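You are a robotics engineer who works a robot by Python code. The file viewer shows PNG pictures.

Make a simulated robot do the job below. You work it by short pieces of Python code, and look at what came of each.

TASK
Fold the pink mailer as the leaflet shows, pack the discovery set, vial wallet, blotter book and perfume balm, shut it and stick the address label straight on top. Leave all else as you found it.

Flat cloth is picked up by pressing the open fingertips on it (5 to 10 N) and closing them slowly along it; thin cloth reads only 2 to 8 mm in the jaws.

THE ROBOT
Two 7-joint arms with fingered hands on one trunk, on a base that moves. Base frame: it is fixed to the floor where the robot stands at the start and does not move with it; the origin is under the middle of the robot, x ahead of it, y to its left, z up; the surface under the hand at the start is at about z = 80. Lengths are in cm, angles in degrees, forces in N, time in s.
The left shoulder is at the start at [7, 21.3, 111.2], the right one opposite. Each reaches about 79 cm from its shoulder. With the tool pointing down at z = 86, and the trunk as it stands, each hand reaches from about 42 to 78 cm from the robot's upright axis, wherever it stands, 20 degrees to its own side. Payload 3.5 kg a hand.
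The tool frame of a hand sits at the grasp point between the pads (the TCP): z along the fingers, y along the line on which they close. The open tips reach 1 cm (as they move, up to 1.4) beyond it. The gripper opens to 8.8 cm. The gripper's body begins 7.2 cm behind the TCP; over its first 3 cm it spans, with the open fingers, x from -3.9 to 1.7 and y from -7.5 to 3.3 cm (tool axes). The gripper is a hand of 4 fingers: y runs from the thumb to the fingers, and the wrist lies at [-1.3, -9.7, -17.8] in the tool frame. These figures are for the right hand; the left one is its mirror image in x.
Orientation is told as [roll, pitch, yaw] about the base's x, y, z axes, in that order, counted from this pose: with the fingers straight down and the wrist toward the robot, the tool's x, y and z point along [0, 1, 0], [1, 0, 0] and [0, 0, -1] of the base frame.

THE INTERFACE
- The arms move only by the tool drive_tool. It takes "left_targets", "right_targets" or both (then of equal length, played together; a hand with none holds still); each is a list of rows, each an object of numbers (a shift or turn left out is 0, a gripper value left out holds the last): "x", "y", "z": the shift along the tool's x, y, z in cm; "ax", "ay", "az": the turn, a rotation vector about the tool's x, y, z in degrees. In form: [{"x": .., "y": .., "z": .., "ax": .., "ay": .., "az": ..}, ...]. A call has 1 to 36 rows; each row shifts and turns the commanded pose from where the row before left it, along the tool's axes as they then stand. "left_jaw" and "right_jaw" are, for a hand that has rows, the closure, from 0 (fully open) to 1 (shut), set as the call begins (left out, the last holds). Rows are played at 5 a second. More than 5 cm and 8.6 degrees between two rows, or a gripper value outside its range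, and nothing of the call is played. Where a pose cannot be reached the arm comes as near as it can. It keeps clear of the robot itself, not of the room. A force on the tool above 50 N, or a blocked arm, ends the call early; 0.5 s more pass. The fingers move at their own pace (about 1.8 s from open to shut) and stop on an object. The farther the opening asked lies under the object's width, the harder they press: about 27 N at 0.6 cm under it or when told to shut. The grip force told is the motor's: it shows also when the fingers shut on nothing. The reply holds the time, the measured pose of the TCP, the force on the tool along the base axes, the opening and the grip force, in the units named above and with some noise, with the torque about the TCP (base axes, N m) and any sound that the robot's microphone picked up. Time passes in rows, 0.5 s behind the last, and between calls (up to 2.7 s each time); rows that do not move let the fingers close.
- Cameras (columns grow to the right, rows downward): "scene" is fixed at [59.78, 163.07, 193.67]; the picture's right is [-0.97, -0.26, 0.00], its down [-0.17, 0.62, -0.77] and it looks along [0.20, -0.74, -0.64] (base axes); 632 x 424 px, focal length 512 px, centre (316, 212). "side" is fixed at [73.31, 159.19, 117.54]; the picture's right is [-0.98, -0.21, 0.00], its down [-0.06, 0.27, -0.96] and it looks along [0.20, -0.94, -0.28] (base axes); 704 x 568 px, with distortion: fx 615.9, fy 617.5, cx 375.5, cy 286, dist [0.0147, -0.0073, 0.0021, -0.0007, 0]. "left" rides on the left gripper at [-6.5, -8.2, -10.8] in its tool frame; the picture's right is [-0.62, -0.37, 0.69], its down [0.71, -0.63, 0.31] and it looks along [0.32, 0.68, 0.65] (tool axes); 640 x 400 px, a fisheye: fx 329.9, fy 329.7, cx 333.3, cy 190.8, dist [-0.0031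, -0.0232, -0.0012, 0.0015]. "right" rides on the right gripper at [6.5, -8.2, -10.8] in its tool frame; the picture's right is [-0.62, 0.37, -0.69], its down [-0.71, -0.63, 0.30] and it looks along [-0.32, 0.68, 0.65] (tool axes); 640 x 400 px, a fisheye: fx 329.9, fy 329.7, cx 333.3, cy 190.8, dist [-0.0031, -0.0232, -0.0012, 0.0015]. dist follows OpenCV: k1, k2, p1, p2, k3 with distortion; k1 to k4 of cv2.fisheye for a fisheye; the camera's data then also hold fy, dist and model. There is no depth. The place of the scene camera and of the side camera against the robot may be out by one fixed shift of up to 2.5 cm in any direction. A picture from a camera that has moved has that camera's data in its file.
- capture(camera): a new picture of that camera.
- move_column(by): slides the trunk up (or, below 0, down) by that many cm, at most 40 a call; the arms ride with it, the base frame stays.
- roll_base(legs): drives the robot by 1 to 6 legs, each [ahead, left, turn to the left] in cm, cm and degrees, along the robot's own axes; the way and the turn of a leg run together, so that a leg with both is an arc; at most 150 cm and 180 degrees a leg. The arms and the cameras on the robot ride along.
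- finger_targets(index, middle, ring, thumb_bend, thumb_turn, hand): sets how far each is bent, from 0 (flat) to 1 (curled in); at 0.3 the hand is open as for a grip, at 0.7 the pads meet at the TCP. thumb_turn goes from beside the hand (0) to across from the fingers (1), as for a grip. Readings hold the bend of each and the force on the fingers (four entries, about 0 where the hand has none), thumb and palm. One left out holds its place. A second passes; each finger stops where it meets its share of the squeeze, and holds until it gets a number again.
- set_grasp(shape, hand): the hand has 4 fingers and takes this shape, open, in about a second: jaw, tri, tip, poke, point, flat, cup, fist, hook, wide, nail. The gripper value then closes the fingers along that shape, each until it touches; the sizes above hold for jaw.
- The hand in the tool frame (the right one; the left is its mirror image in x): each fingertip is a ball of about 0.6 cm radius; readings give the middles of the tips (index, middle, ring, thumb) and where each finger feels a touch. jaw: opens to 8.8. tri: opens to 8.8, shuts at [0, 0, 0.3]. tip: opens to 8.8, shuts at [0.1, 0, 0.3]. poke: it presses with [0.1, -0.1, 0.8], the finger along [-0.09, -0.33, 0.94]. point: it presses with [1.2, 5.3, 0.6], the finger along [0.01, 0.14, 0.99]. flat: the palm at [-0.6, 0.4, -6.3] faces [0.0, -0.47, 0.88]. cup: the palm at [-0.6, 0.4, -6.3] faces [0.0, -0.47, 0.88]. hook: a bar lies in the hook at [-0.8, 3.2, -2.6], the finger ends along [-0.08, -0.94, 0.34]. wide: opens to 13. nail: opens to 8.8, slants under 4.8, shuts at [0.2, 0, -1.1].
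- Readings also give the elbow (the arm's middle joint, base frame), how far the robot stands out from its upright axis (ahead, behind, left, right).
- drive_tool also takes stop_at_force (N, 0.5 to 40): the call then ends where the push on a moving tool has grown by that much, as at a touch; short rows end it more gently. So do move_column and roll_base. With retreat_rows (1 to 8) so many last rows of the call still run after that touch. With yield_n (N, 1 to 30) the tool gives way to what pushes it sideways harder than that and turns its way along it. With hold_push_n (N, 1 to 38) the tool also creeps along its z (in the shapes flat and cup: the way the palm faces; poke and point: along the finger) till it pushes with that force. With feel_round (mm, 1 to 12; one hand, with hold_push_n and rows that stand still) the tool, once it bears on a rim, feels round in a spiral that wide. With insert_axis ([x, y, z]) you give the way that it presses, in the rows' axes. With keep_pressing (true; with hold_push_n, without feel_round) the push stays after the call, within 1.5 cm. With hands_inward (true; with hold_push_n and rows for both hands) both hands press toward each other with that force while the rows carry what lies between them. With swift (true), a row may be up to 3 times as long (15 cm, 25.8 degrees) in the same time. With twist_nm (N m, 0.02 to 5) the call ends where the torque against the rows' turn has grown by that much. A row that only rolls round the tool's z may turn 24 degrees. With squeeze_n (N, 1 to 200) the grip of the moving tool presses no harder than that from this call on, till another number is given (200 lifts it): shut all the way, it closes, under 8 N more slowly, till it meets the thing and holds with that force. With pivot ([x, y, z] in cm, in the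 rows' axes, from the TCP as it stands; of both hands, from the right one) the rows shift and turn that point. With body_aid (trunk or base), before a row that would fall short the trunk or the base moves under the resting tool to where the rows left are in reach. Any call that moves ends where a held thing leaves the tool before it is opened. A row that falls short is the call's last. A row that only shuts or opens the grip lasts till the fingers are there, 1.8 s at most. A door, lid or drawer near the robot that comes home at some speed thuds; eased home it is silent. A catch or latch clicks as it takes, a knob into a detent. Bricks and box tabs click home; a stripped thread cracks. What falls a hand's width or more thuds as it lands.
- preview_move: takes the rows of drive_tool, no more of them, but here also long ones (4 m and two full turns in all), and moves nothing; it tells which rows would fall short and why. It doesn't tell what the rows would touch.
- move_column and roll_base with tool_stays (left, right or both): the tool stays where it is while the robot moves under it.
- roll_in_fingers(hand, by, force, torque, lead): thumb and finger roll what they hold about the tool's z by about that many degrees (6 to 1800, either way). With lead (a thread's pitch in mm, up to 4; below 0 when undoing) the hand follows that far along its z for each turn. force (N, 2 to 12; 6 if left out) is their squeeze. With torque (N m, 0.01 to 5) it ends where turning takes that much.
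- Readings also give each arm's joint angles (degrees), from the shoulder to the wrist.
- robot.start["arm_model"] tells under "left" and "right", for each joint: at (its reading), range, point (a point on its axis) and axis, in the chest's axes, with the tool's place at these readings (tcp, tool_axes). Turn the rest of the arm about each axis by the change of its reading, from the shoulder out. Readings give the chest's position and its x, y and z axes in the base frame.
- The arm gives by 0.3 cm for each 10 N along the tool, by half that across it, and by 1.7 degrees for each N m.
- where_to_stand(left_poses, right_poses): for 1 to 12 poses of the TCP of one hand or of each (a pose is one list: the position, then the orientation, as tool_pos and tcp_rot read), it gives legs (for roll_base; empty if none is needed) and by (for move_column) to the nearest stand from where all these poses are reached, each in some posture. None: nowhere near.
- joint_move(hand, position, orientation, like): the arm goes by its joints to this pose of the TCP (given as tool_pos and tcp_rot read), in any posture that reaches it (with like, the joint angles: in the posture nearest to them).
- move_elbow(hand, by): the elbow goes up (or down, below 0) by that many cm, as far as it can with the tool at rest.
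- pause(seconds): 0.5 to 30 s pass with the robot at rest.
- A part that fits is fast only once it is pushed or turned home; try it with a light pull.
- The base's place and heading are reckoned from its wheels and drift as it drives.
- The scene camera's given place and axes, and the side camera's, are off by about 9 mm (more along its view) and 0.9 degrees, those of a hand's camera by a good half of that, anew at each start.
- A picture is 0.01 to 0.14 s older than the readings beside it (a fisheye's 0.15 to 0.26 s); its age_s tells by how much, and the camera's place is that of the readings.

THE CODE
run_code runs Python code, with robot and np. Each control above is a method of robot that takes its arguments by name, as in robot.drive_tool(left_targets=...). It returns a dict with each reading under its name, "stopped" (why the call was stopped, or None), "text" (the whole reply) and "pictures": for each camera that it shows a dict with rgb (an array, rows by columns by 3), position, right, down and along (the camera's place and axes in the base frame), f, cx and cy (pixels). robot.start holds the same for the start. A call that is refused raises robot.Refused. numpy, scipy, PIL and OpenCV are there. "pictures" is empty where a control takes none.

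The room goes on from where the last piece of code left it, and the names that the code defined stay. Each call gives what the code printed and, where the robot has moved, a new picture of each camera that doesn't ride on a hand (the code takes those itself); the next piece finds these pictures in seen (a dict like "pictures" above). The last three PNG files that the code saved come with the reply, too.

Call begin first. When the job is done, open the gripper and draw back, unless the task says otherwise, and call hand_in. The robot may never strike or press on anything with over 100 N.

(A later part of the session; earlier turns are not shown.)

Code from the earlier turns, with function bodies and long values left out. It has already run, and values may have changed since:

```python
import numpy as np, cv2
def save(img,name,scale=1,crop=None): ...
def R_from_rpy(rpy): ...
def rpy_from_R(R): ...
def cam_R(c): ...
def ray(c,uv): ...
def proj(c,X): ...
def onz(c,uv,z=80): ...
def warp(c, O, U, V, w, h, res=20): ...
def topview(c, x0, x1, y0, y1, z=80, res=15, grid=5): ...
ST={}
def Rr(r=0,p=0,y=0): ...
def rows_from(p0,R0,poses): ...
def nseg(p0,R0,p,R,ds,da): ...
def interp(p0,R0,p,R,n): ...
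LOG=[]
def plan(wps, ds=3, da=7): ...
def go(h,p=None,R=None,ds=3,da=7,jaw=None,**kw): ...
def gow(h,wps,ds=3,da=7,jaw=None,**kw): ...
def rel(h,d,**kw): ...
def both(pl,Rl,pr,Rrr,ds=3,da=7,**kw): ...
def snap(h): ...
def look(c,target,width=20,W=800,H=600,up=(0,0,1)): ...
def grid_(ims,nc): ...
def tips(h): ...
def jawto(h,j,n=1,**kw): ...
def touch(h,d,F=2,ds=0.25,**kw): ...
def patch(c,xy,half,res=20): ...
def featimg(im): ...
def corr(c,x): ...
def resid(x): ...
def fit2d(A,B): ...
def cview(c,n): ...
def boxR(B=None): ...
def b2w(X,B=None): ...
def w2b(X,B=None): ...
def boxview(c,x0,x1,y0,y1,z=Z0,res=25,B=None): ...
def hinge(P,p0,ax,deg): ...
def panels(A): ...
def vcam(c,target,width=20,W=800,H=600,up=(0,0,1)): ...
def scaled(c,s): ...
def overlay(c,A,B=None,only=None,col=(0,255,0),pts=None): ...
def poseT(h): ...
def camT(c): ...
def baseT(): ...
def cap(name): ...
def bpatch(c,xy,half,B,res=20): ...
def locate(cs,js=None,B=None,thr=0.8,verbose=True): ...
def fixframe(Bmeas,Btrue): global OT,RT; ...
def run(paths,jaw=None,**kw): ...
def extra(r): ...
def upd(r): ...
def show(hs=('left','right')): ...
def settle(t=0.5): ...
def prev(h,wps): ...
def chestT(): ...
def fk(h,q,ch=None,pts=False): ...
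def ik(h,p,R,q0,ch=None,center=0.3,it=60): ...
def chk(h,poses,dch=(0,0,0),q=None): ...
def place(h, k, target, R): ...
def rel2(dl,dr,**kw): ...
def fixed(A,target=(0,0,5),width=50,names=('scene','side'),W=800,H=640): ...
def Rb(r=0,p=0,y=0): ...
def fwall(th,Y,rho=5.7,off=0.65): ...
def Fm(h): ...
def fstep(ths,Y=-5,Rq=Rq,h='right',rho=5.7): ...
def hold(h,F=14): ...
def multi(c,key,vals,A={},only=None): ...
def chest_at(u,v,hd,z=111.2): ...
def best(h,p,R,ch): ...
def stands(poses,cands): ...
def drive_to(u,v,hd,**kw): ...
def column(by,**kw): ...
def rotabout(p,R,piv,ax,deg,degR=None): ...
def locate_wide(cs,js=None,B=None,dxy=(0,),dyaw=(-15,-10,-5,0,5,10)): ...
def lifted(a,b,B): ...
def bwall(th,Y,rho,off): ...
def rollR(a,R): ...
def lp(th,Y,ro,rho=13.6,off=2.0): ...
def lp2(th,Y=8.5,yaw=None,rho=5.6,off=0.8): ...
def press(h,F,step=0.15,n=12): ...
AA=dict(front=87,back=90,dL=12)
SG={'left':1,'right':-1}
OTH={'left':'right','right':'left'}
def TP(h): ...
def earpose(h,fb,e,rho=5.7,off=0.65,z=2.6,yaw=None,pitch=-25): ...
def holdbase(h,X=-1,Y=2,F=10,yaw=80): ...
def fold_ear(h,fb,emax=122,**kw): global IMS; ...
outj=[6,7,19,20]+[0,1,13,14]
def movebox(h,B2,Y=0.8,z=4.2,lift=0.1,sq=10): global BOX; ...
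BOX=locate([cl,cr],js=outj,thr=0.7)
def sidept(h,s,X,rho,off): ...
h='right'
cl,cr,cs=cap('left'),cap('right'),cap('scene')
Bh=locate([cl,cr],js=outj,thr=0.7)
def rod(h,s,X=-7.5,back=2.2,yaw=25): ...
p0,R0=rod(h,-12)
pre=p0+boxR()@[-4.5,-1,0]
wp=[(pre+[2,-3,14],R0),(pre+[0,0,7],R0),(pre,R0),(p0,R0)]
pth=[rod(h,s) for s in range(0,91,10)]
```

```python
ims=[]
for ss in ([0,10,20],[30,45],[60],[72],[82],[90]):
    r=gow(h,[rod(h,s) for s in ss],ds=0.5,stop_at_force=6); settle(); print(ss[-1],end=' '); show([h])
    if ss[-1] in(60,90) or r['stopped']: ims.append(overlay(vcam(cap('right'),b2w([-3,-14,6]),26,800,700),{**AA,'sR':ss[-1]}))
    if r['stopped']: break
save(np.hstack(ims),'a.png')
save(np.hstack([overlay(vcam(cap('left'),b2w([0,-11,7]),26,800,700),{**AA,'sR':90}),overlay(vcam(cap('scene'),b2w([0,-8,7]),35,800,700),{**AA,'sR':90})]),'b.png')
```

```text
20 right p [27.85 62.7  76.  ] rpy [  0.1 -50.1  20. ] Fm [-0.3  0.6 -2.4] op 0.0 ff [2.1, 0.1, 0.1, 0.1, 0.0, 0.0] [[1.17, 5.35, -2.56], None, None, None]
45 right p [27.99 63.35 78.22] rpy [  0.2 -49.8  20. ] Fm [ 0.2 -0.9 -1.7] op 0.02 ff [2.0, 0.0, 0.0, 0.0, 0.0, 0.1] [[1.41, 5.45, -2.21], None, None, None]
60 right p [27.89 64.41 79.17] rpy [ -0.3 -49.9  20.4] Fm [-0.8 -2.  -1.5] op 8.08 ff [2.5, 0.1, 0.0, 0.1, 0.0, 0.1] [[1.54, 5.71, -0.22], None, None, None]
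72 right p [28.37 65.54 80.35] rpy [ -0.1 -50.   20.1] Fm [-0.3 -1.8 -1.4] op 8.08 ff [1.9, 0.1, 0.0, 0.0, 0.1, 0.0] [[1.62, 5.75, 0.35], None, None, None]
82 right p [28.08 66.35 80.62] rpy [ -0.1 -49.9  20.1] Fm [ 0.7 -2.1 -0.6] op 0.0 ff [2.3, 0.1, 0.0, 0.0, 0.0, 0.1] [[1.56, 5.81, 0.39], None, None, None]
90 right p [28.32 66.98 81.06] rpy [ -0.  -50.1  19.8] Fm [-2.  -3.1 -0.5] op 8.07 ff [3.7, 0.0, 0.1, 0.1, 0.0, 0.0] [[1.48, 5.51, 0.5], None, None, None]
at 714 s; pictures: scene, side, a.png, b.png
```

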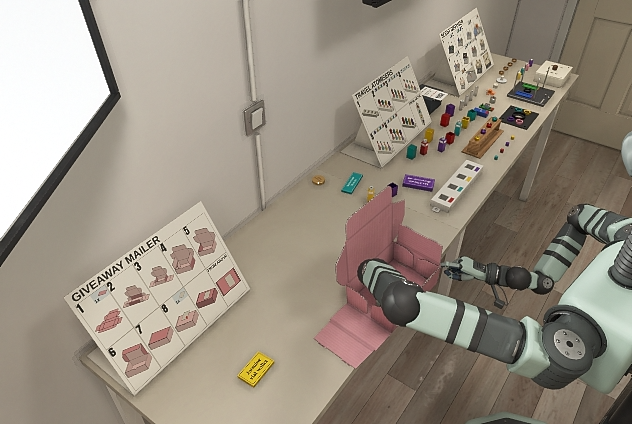

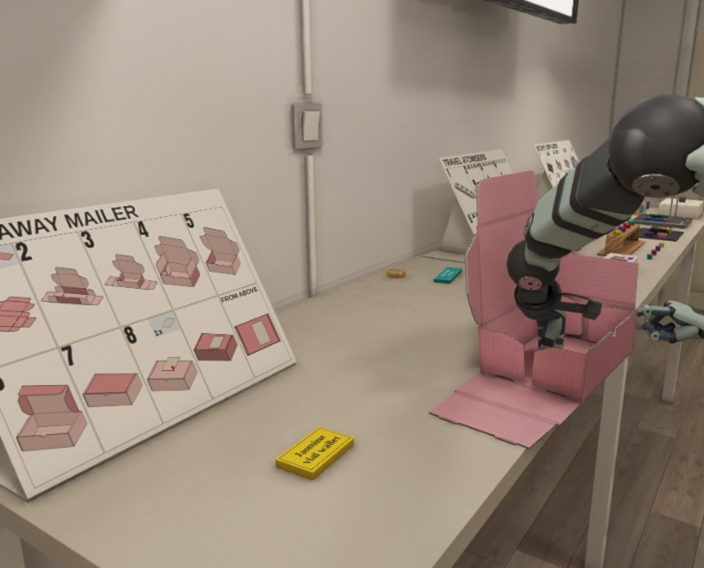

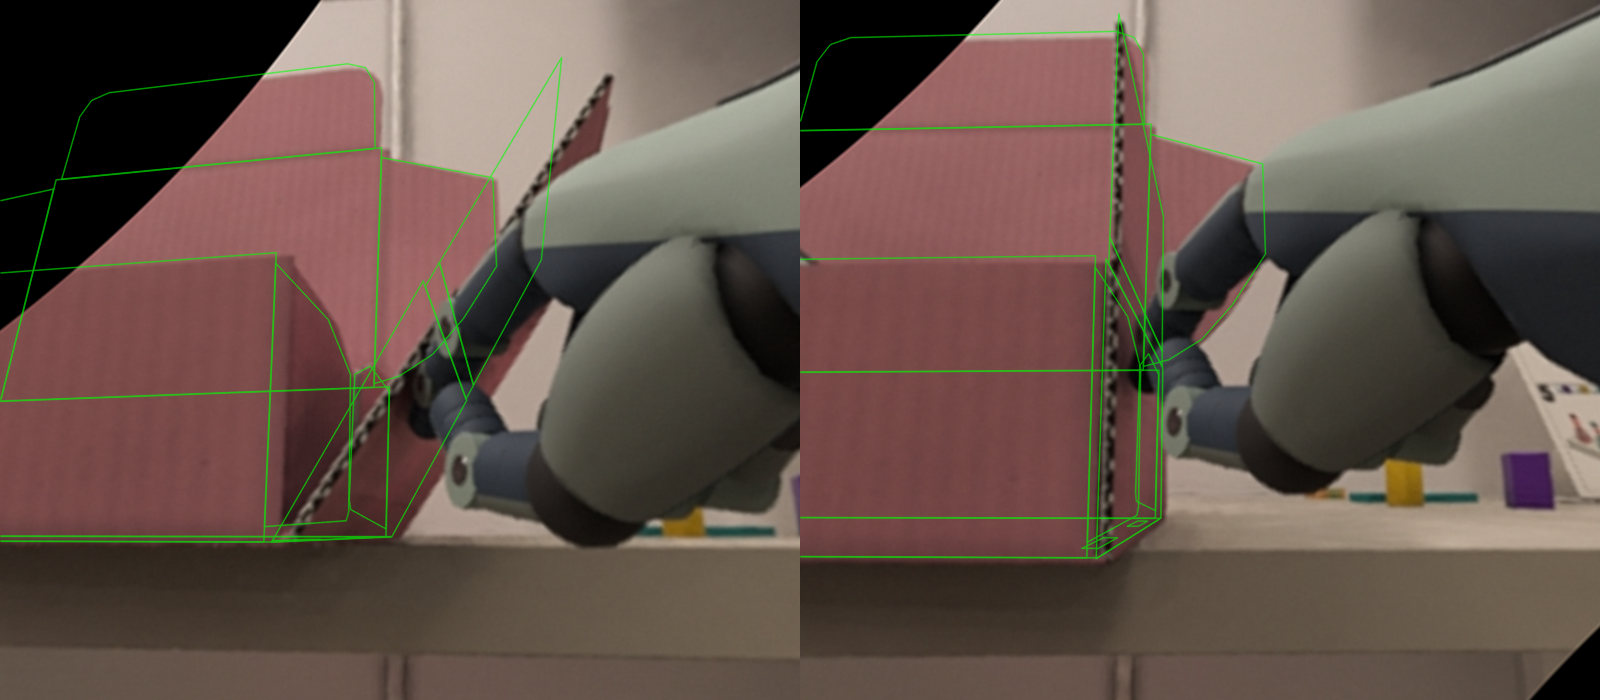

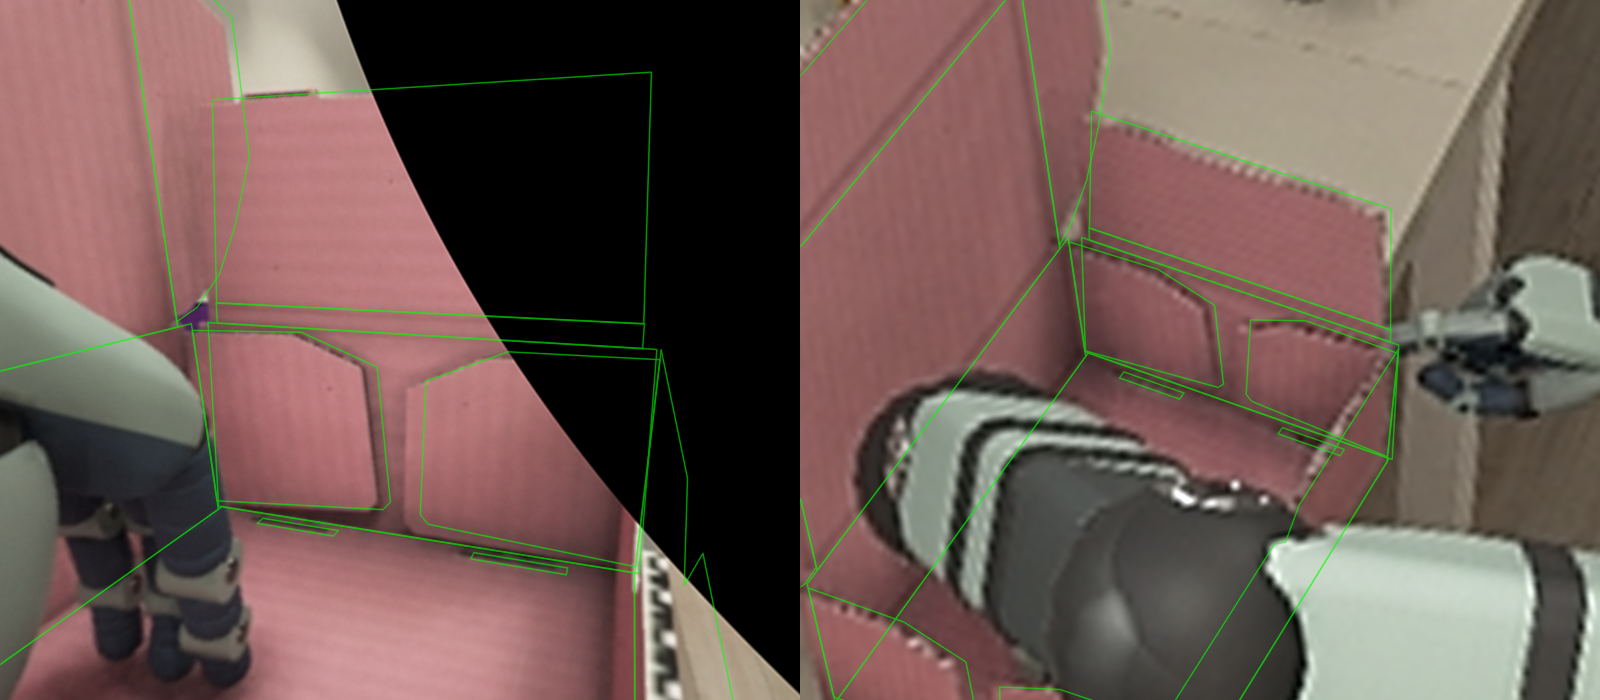

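```python
gow(h,[rod(h,s) for s in (80,65,50,40)],ds=0.6); p,R=poseT(h); gow(h,[(p+boxR()@[-3,-3,2],R),(b2w([-8,-33,12]),Rb(0,-35,70))],ds=2)
upd(robot.set_grasp(shape='jaw',hand='right'))
gow('left',[(poseT('left')[0]+[0,0,12],None),(b2w([-1,20,14]),Rb(0,0,-75))],ds=2.5); settle()
cl,cr,cs=cap('left'),cap('right'),cap('scene')
B1=locate([cl],js=outj,thr=0.7)
save(np.hstack([overlay(scaled(cl,1.25),{**AA,'sR':58},B1),overlay(scaled(cr,1.25),{**AA,'sR':58},B1)]),'b.png')
save(np.hstack([overlay(vcam(cl,b2w([0,0,3]),34,800,700),{**AA,'sR':58},B1),overlay(vcam(cap('side'),b2w([0,0,5]),40,800,700),{**AA,'sR':58},B1)]),'a.png')
```

```text
locate [38.01 81.32 -4.63] n 2 / 2 rms 0.05
at 730 s; pictures: scene, side, b.png, a.png
```

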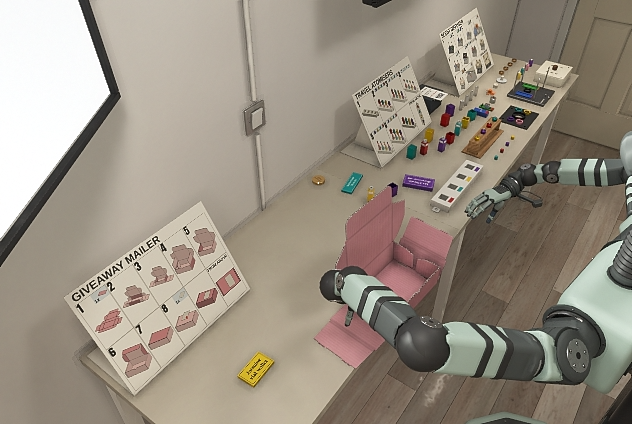

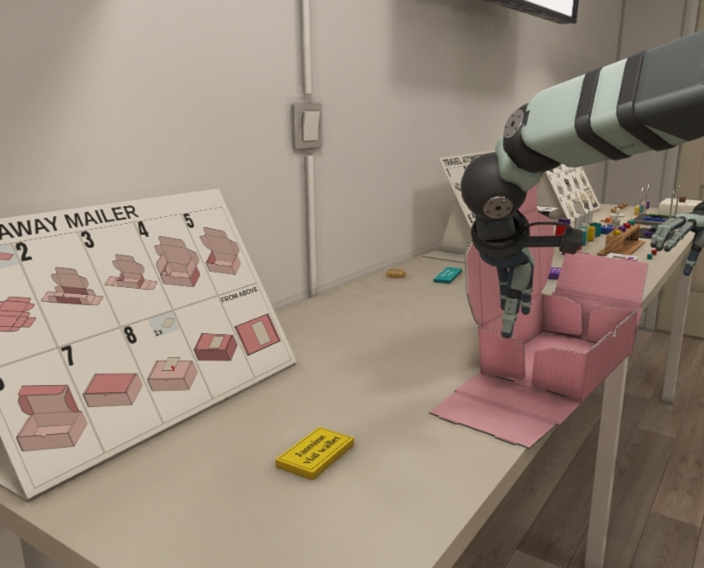

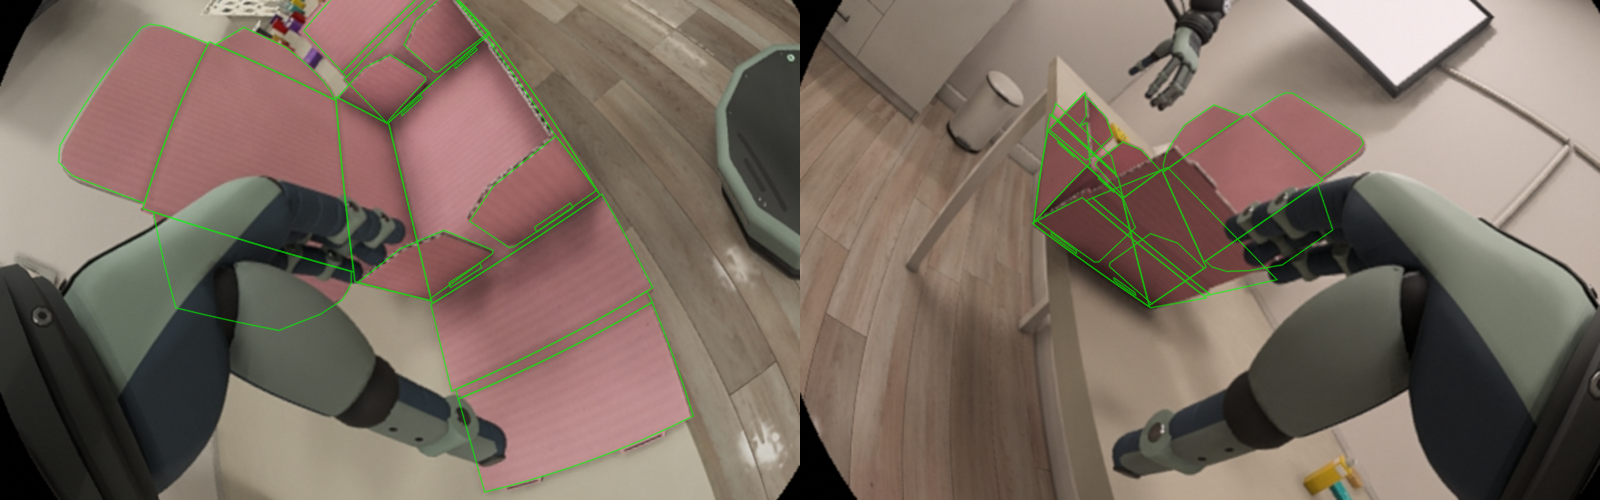

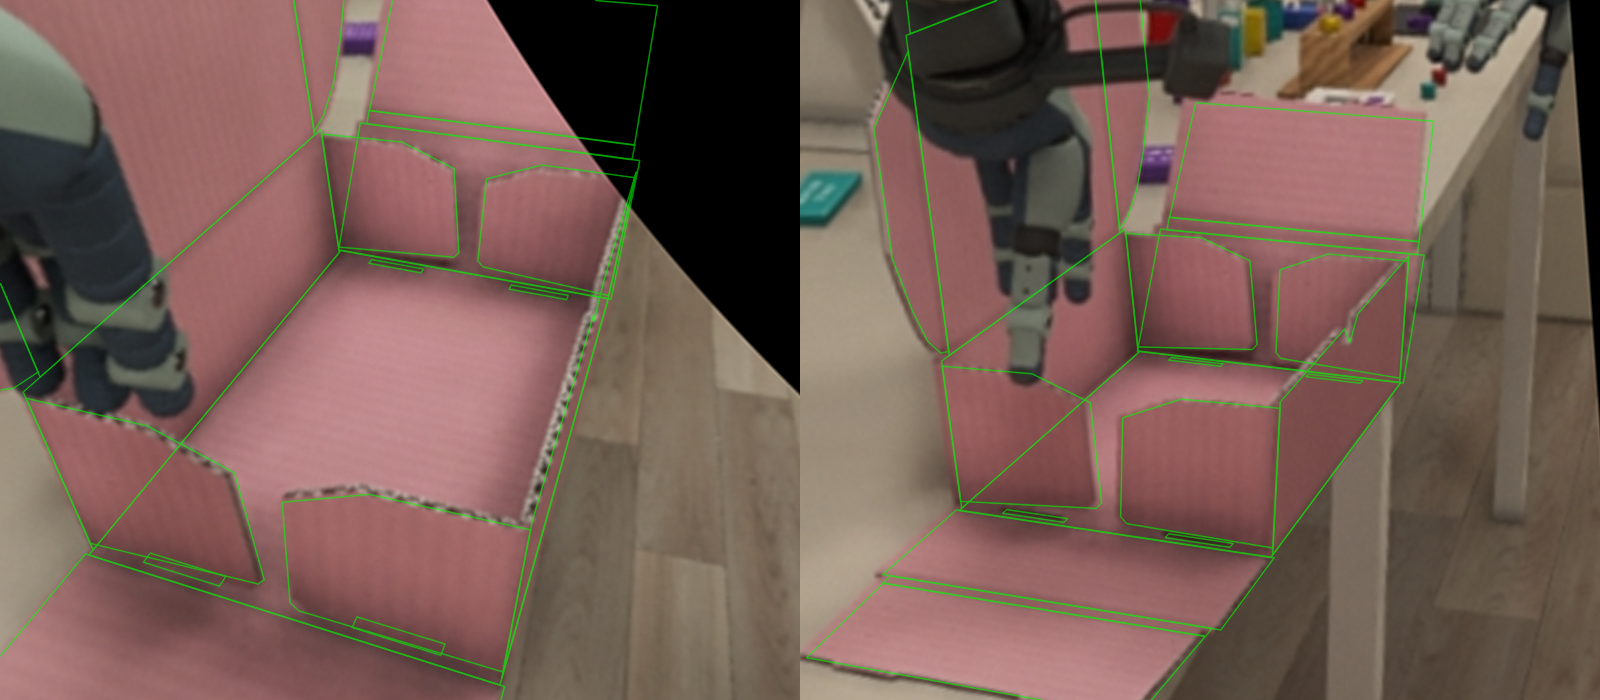

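```python
BOX=B1
holdbase('left',X=0.5,Y=3.3,F=13)
def Fpt(s,i,r,off=0.72):
    a1=np.radians(s); a2=np.radians(s+i/2); a3=np.radians(s+i)
    u=lambda t:np.array([-np.cos(t),np.sin(t)]); n=np.array([-np.sin(a3),-np.cos(a3)])
    return np.array([0,0.15])+7.3*u(a1)+0.75*u(a2)+r*u(a3)+off*n
def rollpose(h,F,pitch,sep,X0=-1.0,da=0.0):
    p=np.radians(pitch); y=np.array([np.cos(p),-np.sin(p)]); z=np.array([-np.sin(p),-np.cos(p)])
    w=sep/2; T=F-w*y-0.3*z; j=float(np.clip(1-(w-0.62)/4.38,0,1))
    return b2w([X0,SG[h]*(11.75-T[0]-da),T[1]]),Rb(0,pitch,-SG[h]*90),j
def from_thumb(F,T):
    d=F-np.array(T); return F,-np.degrees(np.arctan2(d[1],d[0])),np.hypot(*d)
ROLL=[(Fpt(50,0,4.8),-45,7.4),(Fpt(65,8,4.8),-42,7.4),(Fpt(80,20,4.8),-38,7.4),(Fpt(90,35,4.8),-35,7.4),(Fpt(90,55,4.8),-32,7.4),
      from_thumb(Fpt(90,75,4.8),(-1.1,6.1)),from_thumb(Fpt(90,90,4.8),(-0.9,5.8)),from_thumb(Fpt(90,105,4.8),(-0.85,5.6)),from_thumb(Fpt(90,120,4.7),(-0.85,5.4)),
      from_thumb(Fpt(90,135,4.5),(-0.85,5.1)),from_thumb(Fpt(90,150,4.3),(-0.85,4.8)),from_thumb(Fpt(90,163,4.1),(-0.85,4.35)),from_thumb(Fpt(90,180,4.0),(-0.85,3.85))]
for q in ROLL: print(q[0],round(q[1],1),round(q[2],2),round(rollpose(h,*q)[2],2))
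p0,R0,j0=rollpose(h,*ROLL[0]); pre=p0+boxR()@[0,SG[h]*4,0]
def rollstep(h,k,da=0.0,F=8):
    p,R,j=rollpose(h,*ROLL[k],da=da)
    r=go(h,p,R,ds=0.5,da=2.5,jaw=j,stop_at_force=F); settle(); print(k,end=' '); show([h]); return r
def rollpics(h,A):
    o=OTH[h]
    return np.hstack([overlay(vcam(cap(h),b2w([0,SG[h]*9,7]),24,560,560),A),overlay(vcam(cap(o),b2w([0,SG[h]*8,5]),22,560,560),A),look(cap('side'),b2w([0,SG[h]*8,7]),26,560,560)])
if prev(h,[(pre,R0)]+[rollpose(h,*q)[:2] for q in ROLL]):
    gow(h,[(pre,R0)],jaw=j0,ds=2); ims=[]
    for k in range(0,7):
        r=rollstep(h,k)
        if k in(3,6) or r['stopped']: ims.append(rollpics(h,{**AA,'sR':90,'iR':[0,8,20,35,55,75,90][k]}))
        if r['stopped']: break
    save(np.vstack(ims),'a.png')
```

```text
>> stopped in row 10 (left hand): the force on the tool changed by as much as was asked; the commanded pose now lies on the row's line, as far along as the tool got
left p [38.88 84.4  81.2 ] rpy [  0.7  -1.7 -84.8] Fm [-1.6  5.1 15.6] op 8.12 ff [0.1, 8.6, 0.0, 0.1, 7.7, 0.1] [None, [0.69, 5.31, 0.91], None, [-0.22, -5.4, 0.59]]
[-8.81  9.53] -45 7.4 0.3
[-5.45 11.85] -42 7.4 0.3
[-1.14 12.94] -38 7.4 0.3
[ 2.39 12.51] -35 7.4 0.3
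[ 3.87 11.46] -32 7.4 0.3
[4.91 9.98] -32.9 7.15 0.33
[5.33 8.7 ] -25.0 6.87 0.36
[5.42 7.36] -15.7 6.51 0.4
[5.08 6.1 ] -6.7 5.97 0.46
[4.38 5.06] 0.4 5.23 0.54
[3.5  4.28] 6.8 4.38 0.64
[2.63 3.85] 8.2 3.51 0.74
[1.47 3.45] 9.8 2.35 0.87
PREV every row is in reach
0 right p [35.06 58.15 87.02] rpy [  0.7 -45.   84.8] Fm [-0.2 -0.1  0. ] op 6.49 ff [0.0, 0.1, 0.1, 0.1, 0.1, 0.0] 
1 right p [35.46 61.2  89.62] rpy [ -0.3 -42.   85.5] Fm [-0.1 -0.  -0.1] op 6.44 ff [0.0, 0.2, 0.0, 0.1, 0.0, 0.0] 
2 right p [35.71 65.31 90.9 ] rpy [  0.1 -38.3  85.4] Fm [-0.  -0.3 -0.2] op 6.49 ff [0.2, 0.3, 0.0, 0.0, 0.0, 0.0] 
3 right p [36.06 69.02 90.74] rpy [  0.2 -35.2  85.4] Fm [-0.4 -2.5  0.4] op 6.48 ff [1.6, 0.5, 0.0, 0.0, 0.0, 0.1] [[0.79, 4.11, 0.89], [-0.55, 3.76, 1.0], None, None]
4 right p [36.   70.28 89.73] rpy [ -0.1 -31.8  85.5] Fm [ 0.3 -1.4  1.4] op 6.39 ff [0.1, 2.2, 0.1, 0.0, 0.1, 0.0] [None, [-0.79, 3.67, 0.99], None, None]
5 right p [36.22 71.43 88.25] rpy [ -0.3 -32.9  85.6] Fm [ 0.1 -1.1  1.3] op 6.2 ff [0.0, 1.5, 0.0, 0.0, 0.0, 0.0] [None, [-0.84, 3.73, 1.01], None, None]
6 right p [36.36 71.46 87.62] rpy [ -0.1 -24.8  84.9] Fm [-0.5 -3.3  3. ] op 4.66 ff [0.1, 1.9, 0.1, 0.0, 1.8, 0.0] [None, [-0.89, 2.83, 0.95], None, [0.05, -2.75, 0.55]]
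at 768 s; pictures: scene, side, a.png
```

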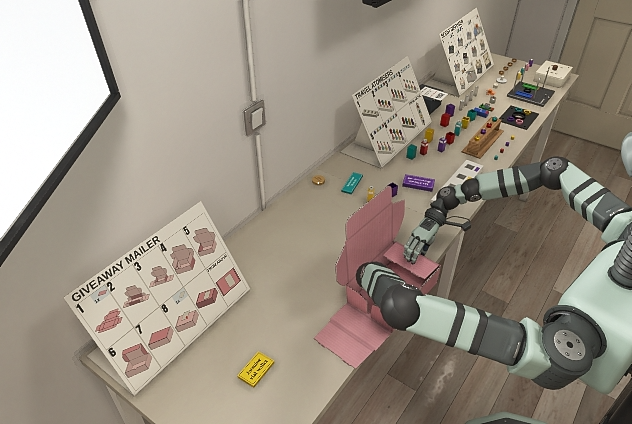

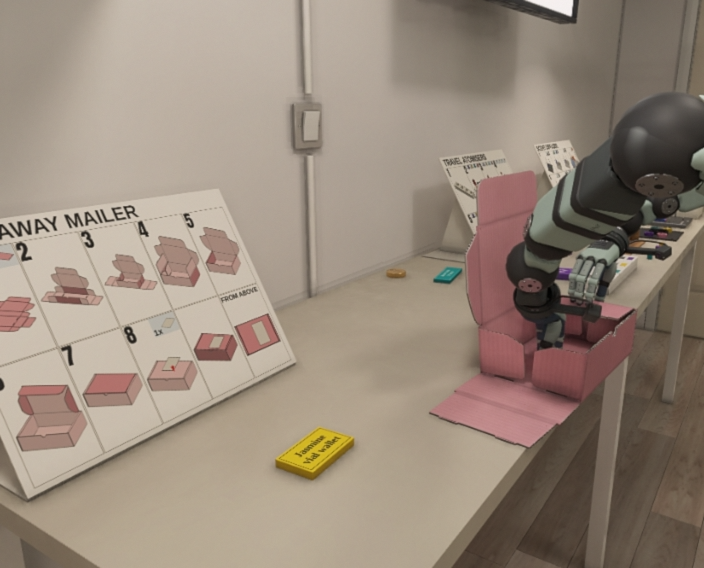

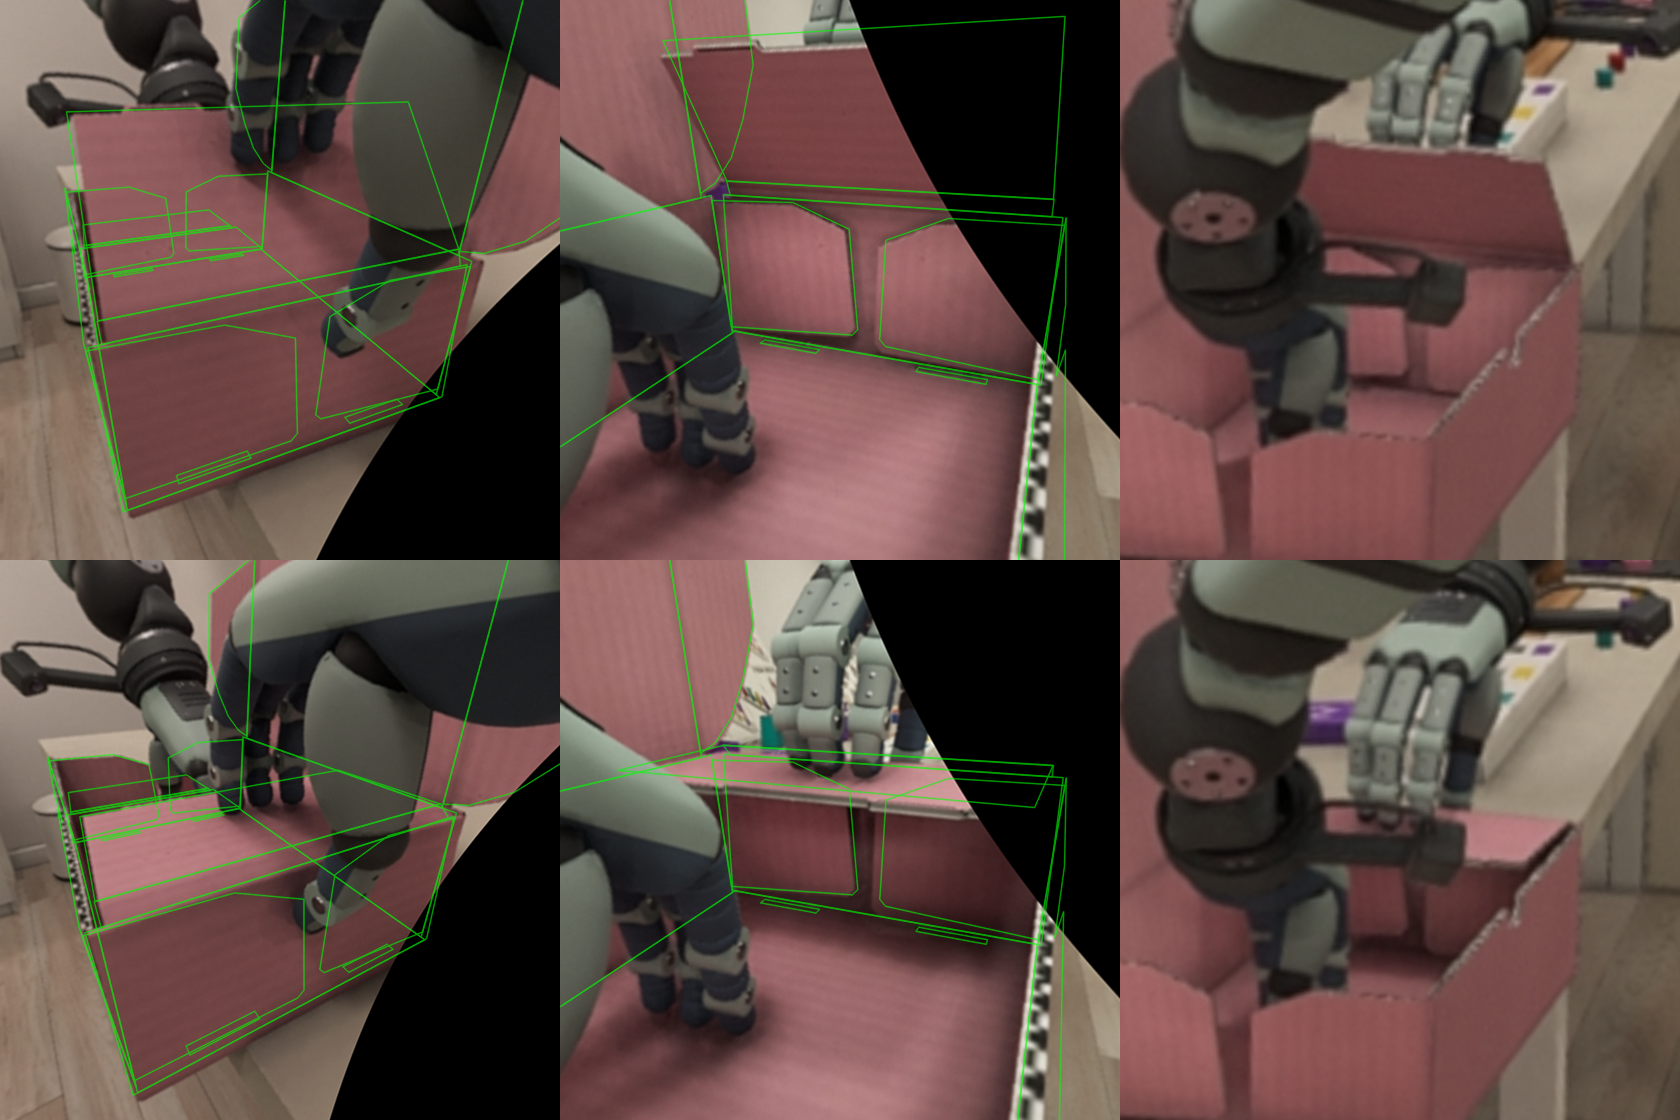

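```python
def az(h):
    t=w2b(tips(h)); return np.c_[11.75-SG[h]*t[:,1],t[:,2]].round(2).tolist()
print(az(h),ST['right_grasp_force'],ST['right_bend'])
ims=[]
for k in range(7,10):
    r=rollstep(h,k); print('   ',az(h),ST[h+'_grasp_force'])
    if k in(9,) or r['stopped']: ims.append(rollpics(h,{**AA,'sR':90,'iR':[0,8,20,35,55,75,90,105,120,135,150,163,180][k]}))
    if r['stopped']: break
save(np.vstack(ims),'a.png')
```

```text
[[4.45, 8.49], [4.55, 8.61], [3.93, 8.64], [-1.0, 6.08]] 0.8 [0.51, 0.5, 0.54, 0.49, 1.0]
7 right p [36.26 71.58 86.58] rpy [  0.4 -15.6  85.1] Fm [-0.6 -6.1  1.6] op 4.25 ff [1.8, 0.1, 0.0, 0.0, 8.4, 0.0] [[0.6, 2.11, 0.76], None, None, [0.03, -2.47, 0.29]]
    [[4.02, 6.95], [4.52, 7.06], [4.46, 7.36], [-0.72, 5.52]] 5.6
8 right p [36.24 72.25 86.21] rpy [ 0.2 -6.6 85.5] Fm [-0.1 -3.2  2.5] op 4.78 ff [1.5, 0.1, 0.1, 0.0, 4.4, 0.0] [[0.55, 2.48, 0.83], None, None, [0.03, -2.92, 0.28]]
    [[5.12, 6.24], [5.37, 6.36], [5.45, 6.54], [-0.8, 5.57]] 0.0
9 right p [36.01 71.59 85.46] rpy [-0.4  0.4 85.8] Fm [ 0.1 -2.4  4.4] op 3.5 ff [1.3, 0.0, 0.6, 0.0, 2.1, 0.0] [[0.44, 1.71, 0.67], None, [-2.52, 1.63, 0.63], [-0.1, -2.19, 0.31]]
    [[3.92, 5.09], [4.18, 5.13], [3.6, 5.39], [-0.87, 5.14]] 0.8
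at 777 s; pictures: scene, side, a.png
```

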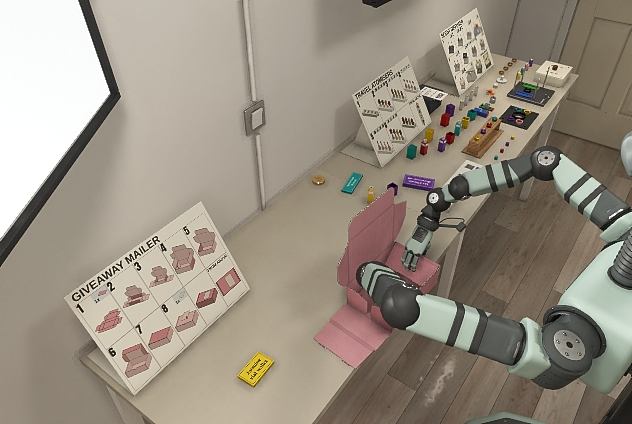

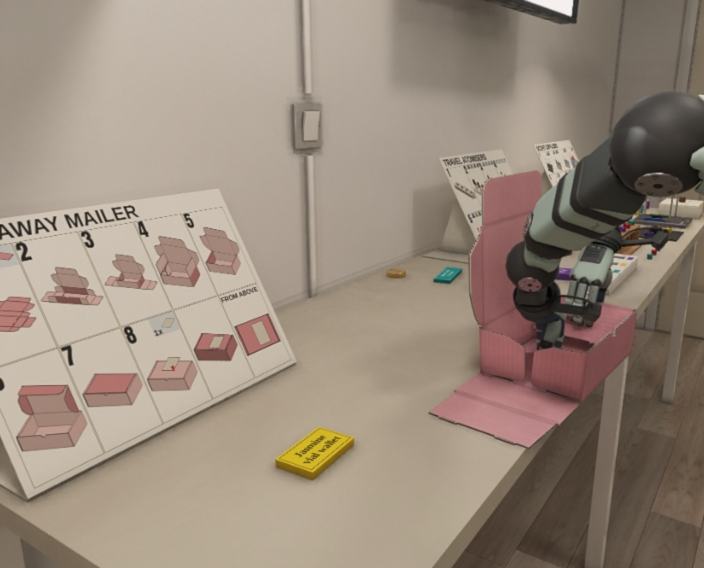

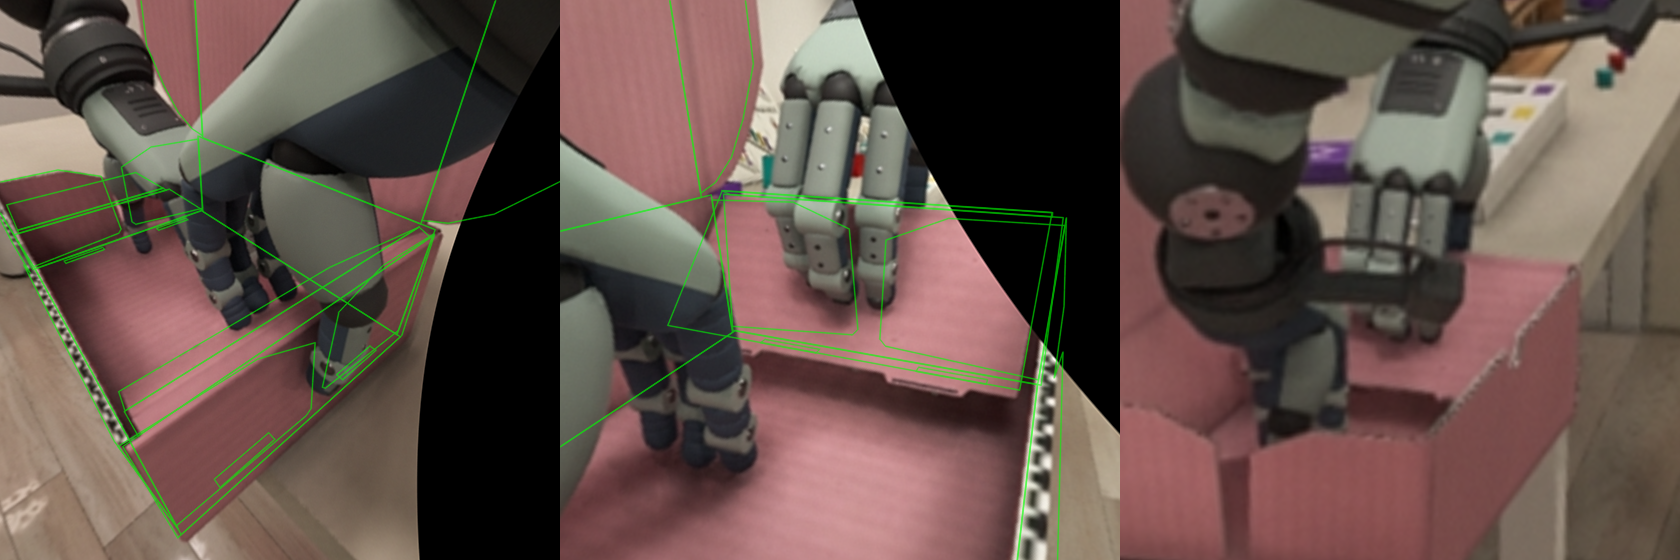

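```python
ims=[]
for k in range(10,13):
    r=rollstep(h,k,F=12); print('   ',az(h),ST[h+'_grasp_force'],ST[h+'_opening'])
    if k in(11,12) or r['stopped']: ims.append(rollpics(h,{**AA,'sR':90,'iR':[0,8,20,35,55,75,90,105,120,135,150,163,180][k]}))
    if r['stopped']: break
save(np.vstack(ims),'a.png'); print(LOG[-1])
```

```text
10 right p [36.21 71.2  84.81] rpy [ 0.   6.5 85.6] Fm [-1.4 -0.1  2.6] op 2.66 ff [2.1, 0.0, 0.2, 0.1, 1.4, 0.0] [[0.45, 1.29, 0.56], None, None, [0.03, -1.8, 0.21]]
    [[3.24, 4.31], [3.37, 4.32], [3.0, 4.55], [-0.78, 4.79]] 1.1 2.66
11 right p [36.3  70.66 84.38] rpy [ 0.1  8.3 85.2] Fm [0.1 1.2 4.9] op 2.09 ff [3.5, 0.1, 0.0, 0.1, 1.0, 0.0] [[0.53, 0.97, 0.5], None, None, [-0.05, -1.25, 0.2]]
    [[2.29, 3.9], [2.46, 3.89], [2.37, 4.12], [-0.88, 4.47]] 1.3 2.09
12 right p [36.09 70.53 84.23] rpy [-0.2  9.  85.4] Fm [3.6 6.9 8.5] op 1.66 ff [15.9, 8.1, 4.1, 0.0, 20.7, 0.0] [[0.16, 1.01, 0.44], [-1.26, 1.19, 0.86], [-2.33, 1.04, 0.27], [-0.09, -1.17, 0.1]]
    [[2.03, 3.72], [2.29, 3.64], [2.14, 4.02], [-0.66, 4.24]] 24.8 1.66
time: 783.8
left_tool_pos: [67.01, 65.24, 81.17]
left_tcp_rot: [0.7, -1.4, -105.9]
left_ft_force: [-0.5, -1.9, 15.4]
left_ft_torque: [0.19, -0.05, -0.17]
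left_opening: 7.68
left_grasp_force: 0.1
left_shape: jaw
left_bend: [0.31, 0.3, 0.3, 0.38, 0.97]
left_finger forces: [0.0, 5.1, 0.1, 0.0, 9.8, 0.0]
left_fingertips: [[-0.52, 4.9, 0.26], [0.9, 5.1, 0.32], [2.26, 5.06, 0.0], [-0.06, -4.69, -0.02]]
left_touch: [-, [0.75, 5.29, 0.92], -, [-0.45, -5.25, 0.56]]
left_joint angles: [105.1, 33.8, 45.7, 86.9, 15.6, -24.3, -98.9]
left_elbow: [60.7, 96.17, 115.84]
right_tool_pos: [59.23, 53.07, 84.24]
right_tcp_rot: [-0.3, 9.0, 64.5]
right_ft_force: [6.6, 4.1, 8.0]
right_ft_torque: [0.28, -0.15, -0.05]
right_opening: 1.67
right_grasp_force: 27.0
right_shape: jaw
right_bend: [0.64, 0.62, 0.65, 0.6, 1.0]
right_finger forces: [20.1, 7.3, 3.3, 0.1, 22.2, 0.1]
right_fingertips: [[0.7, 1.32, 0.38], [-0.84, 1.52, 0.28], [-2.32, 1.32, 0.01], [-0.04, -1.53, 0.23]]
right_touch: [[0.67, 1.12, 0.53], [-0.98, 1.27, 0.74], [-2.43, 1.01, 0.3], [-0.01, -1.23, 0.03]]
right_joint angles: [109.6, 8.3, 43.5, 73.4, 19.7, -39.2, -99.4]
right_elbow: [32.73, 43.63, 118.81]
right joints allow a turn about the tool's z of: [130.0, -50.0]
trunk travel left (down, up): [-67.6, 16.4]
robot x, y, heading: [14.68, 82.07, -31.0]
stands out: [59.6, 26.5, 44.0, 30.9]
chest position: [14.7, 82.12, 110.96]
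chest axes: [[0.857, -0.5153, -0.0015], [0.5153, 0.857, -0.0013], [0.002, 0.0003, 1.0]]
at 785 s; pictures: scene, side, a.png
```

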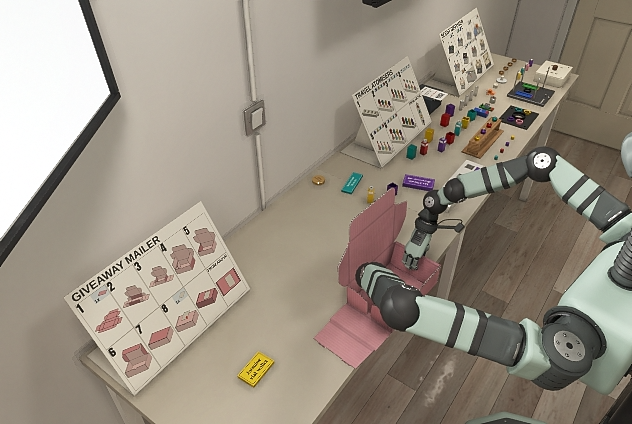

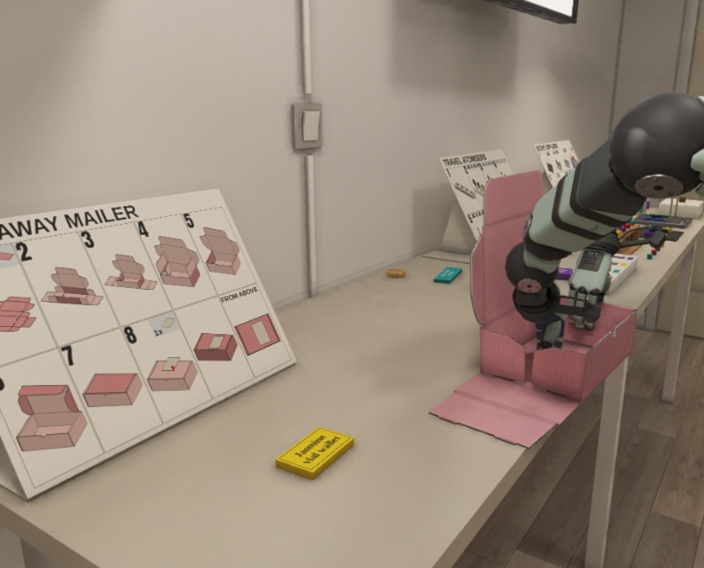

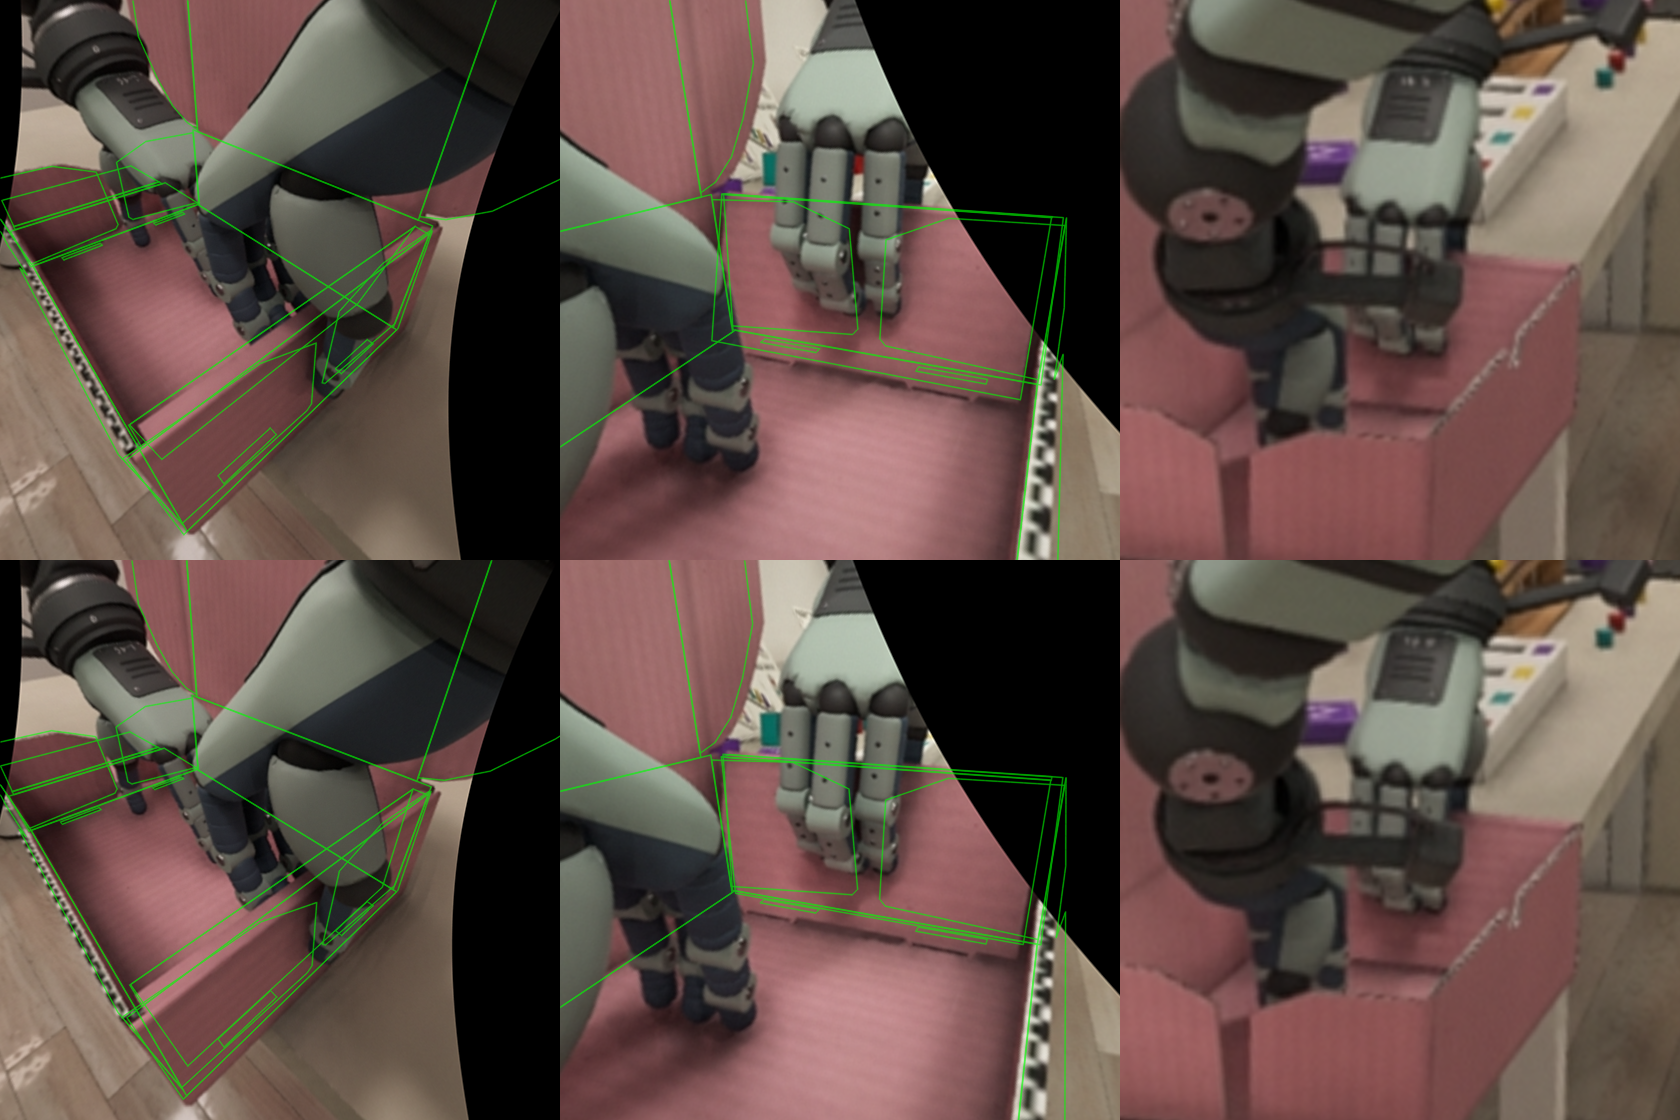

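```python
def relax(h,n=3,k=45,tgt=(0,0,0)):
    for i in range(n):
        settle(); f=Fm(h)-np.array(tgt)
        if np.linalg.norm(f)<1.5: break
        d=np.clip(f/k,-0.25,0.25)
        r=upd(robot.drive_tool(**{h+'_targets':[dict(zip('xyz',map(float,poseT(h)[1].T@d)))]})); extra(r)
    settle(); show([h])
relax(h,4,tgt=(0,0,-1)); print(az(h),ST[h+'_grasp_force'],ST[h+'_opening'])
save(np.hstack([look(cap('left'),b2w([-1,-10,2]),14,800,700),look(cap('right'),b2w([-5,-11,6]),10,800,700)]),'a.png')
```

```text
right p [36.06 70.41 84.45] rpy [-0.1  9.5 85.2] Fm [1.6 1.3 2.7] op 1.5 ff [12.0, 2.2, 2.5, 0.0, 14.8, 0.0] [[0.59, 0.91, 0.34], [-1.04, 0.91, 0.53], [-2.4, 0.79, 0.2], [0.05, -1.08, 0.11]]
[[1.76, 3.93], [1.9, 3.95], [1.84, 4.26], [-0.67, 4.49]] 18.0 1.5
at 793 s; pictures: scene, side, a.png
```

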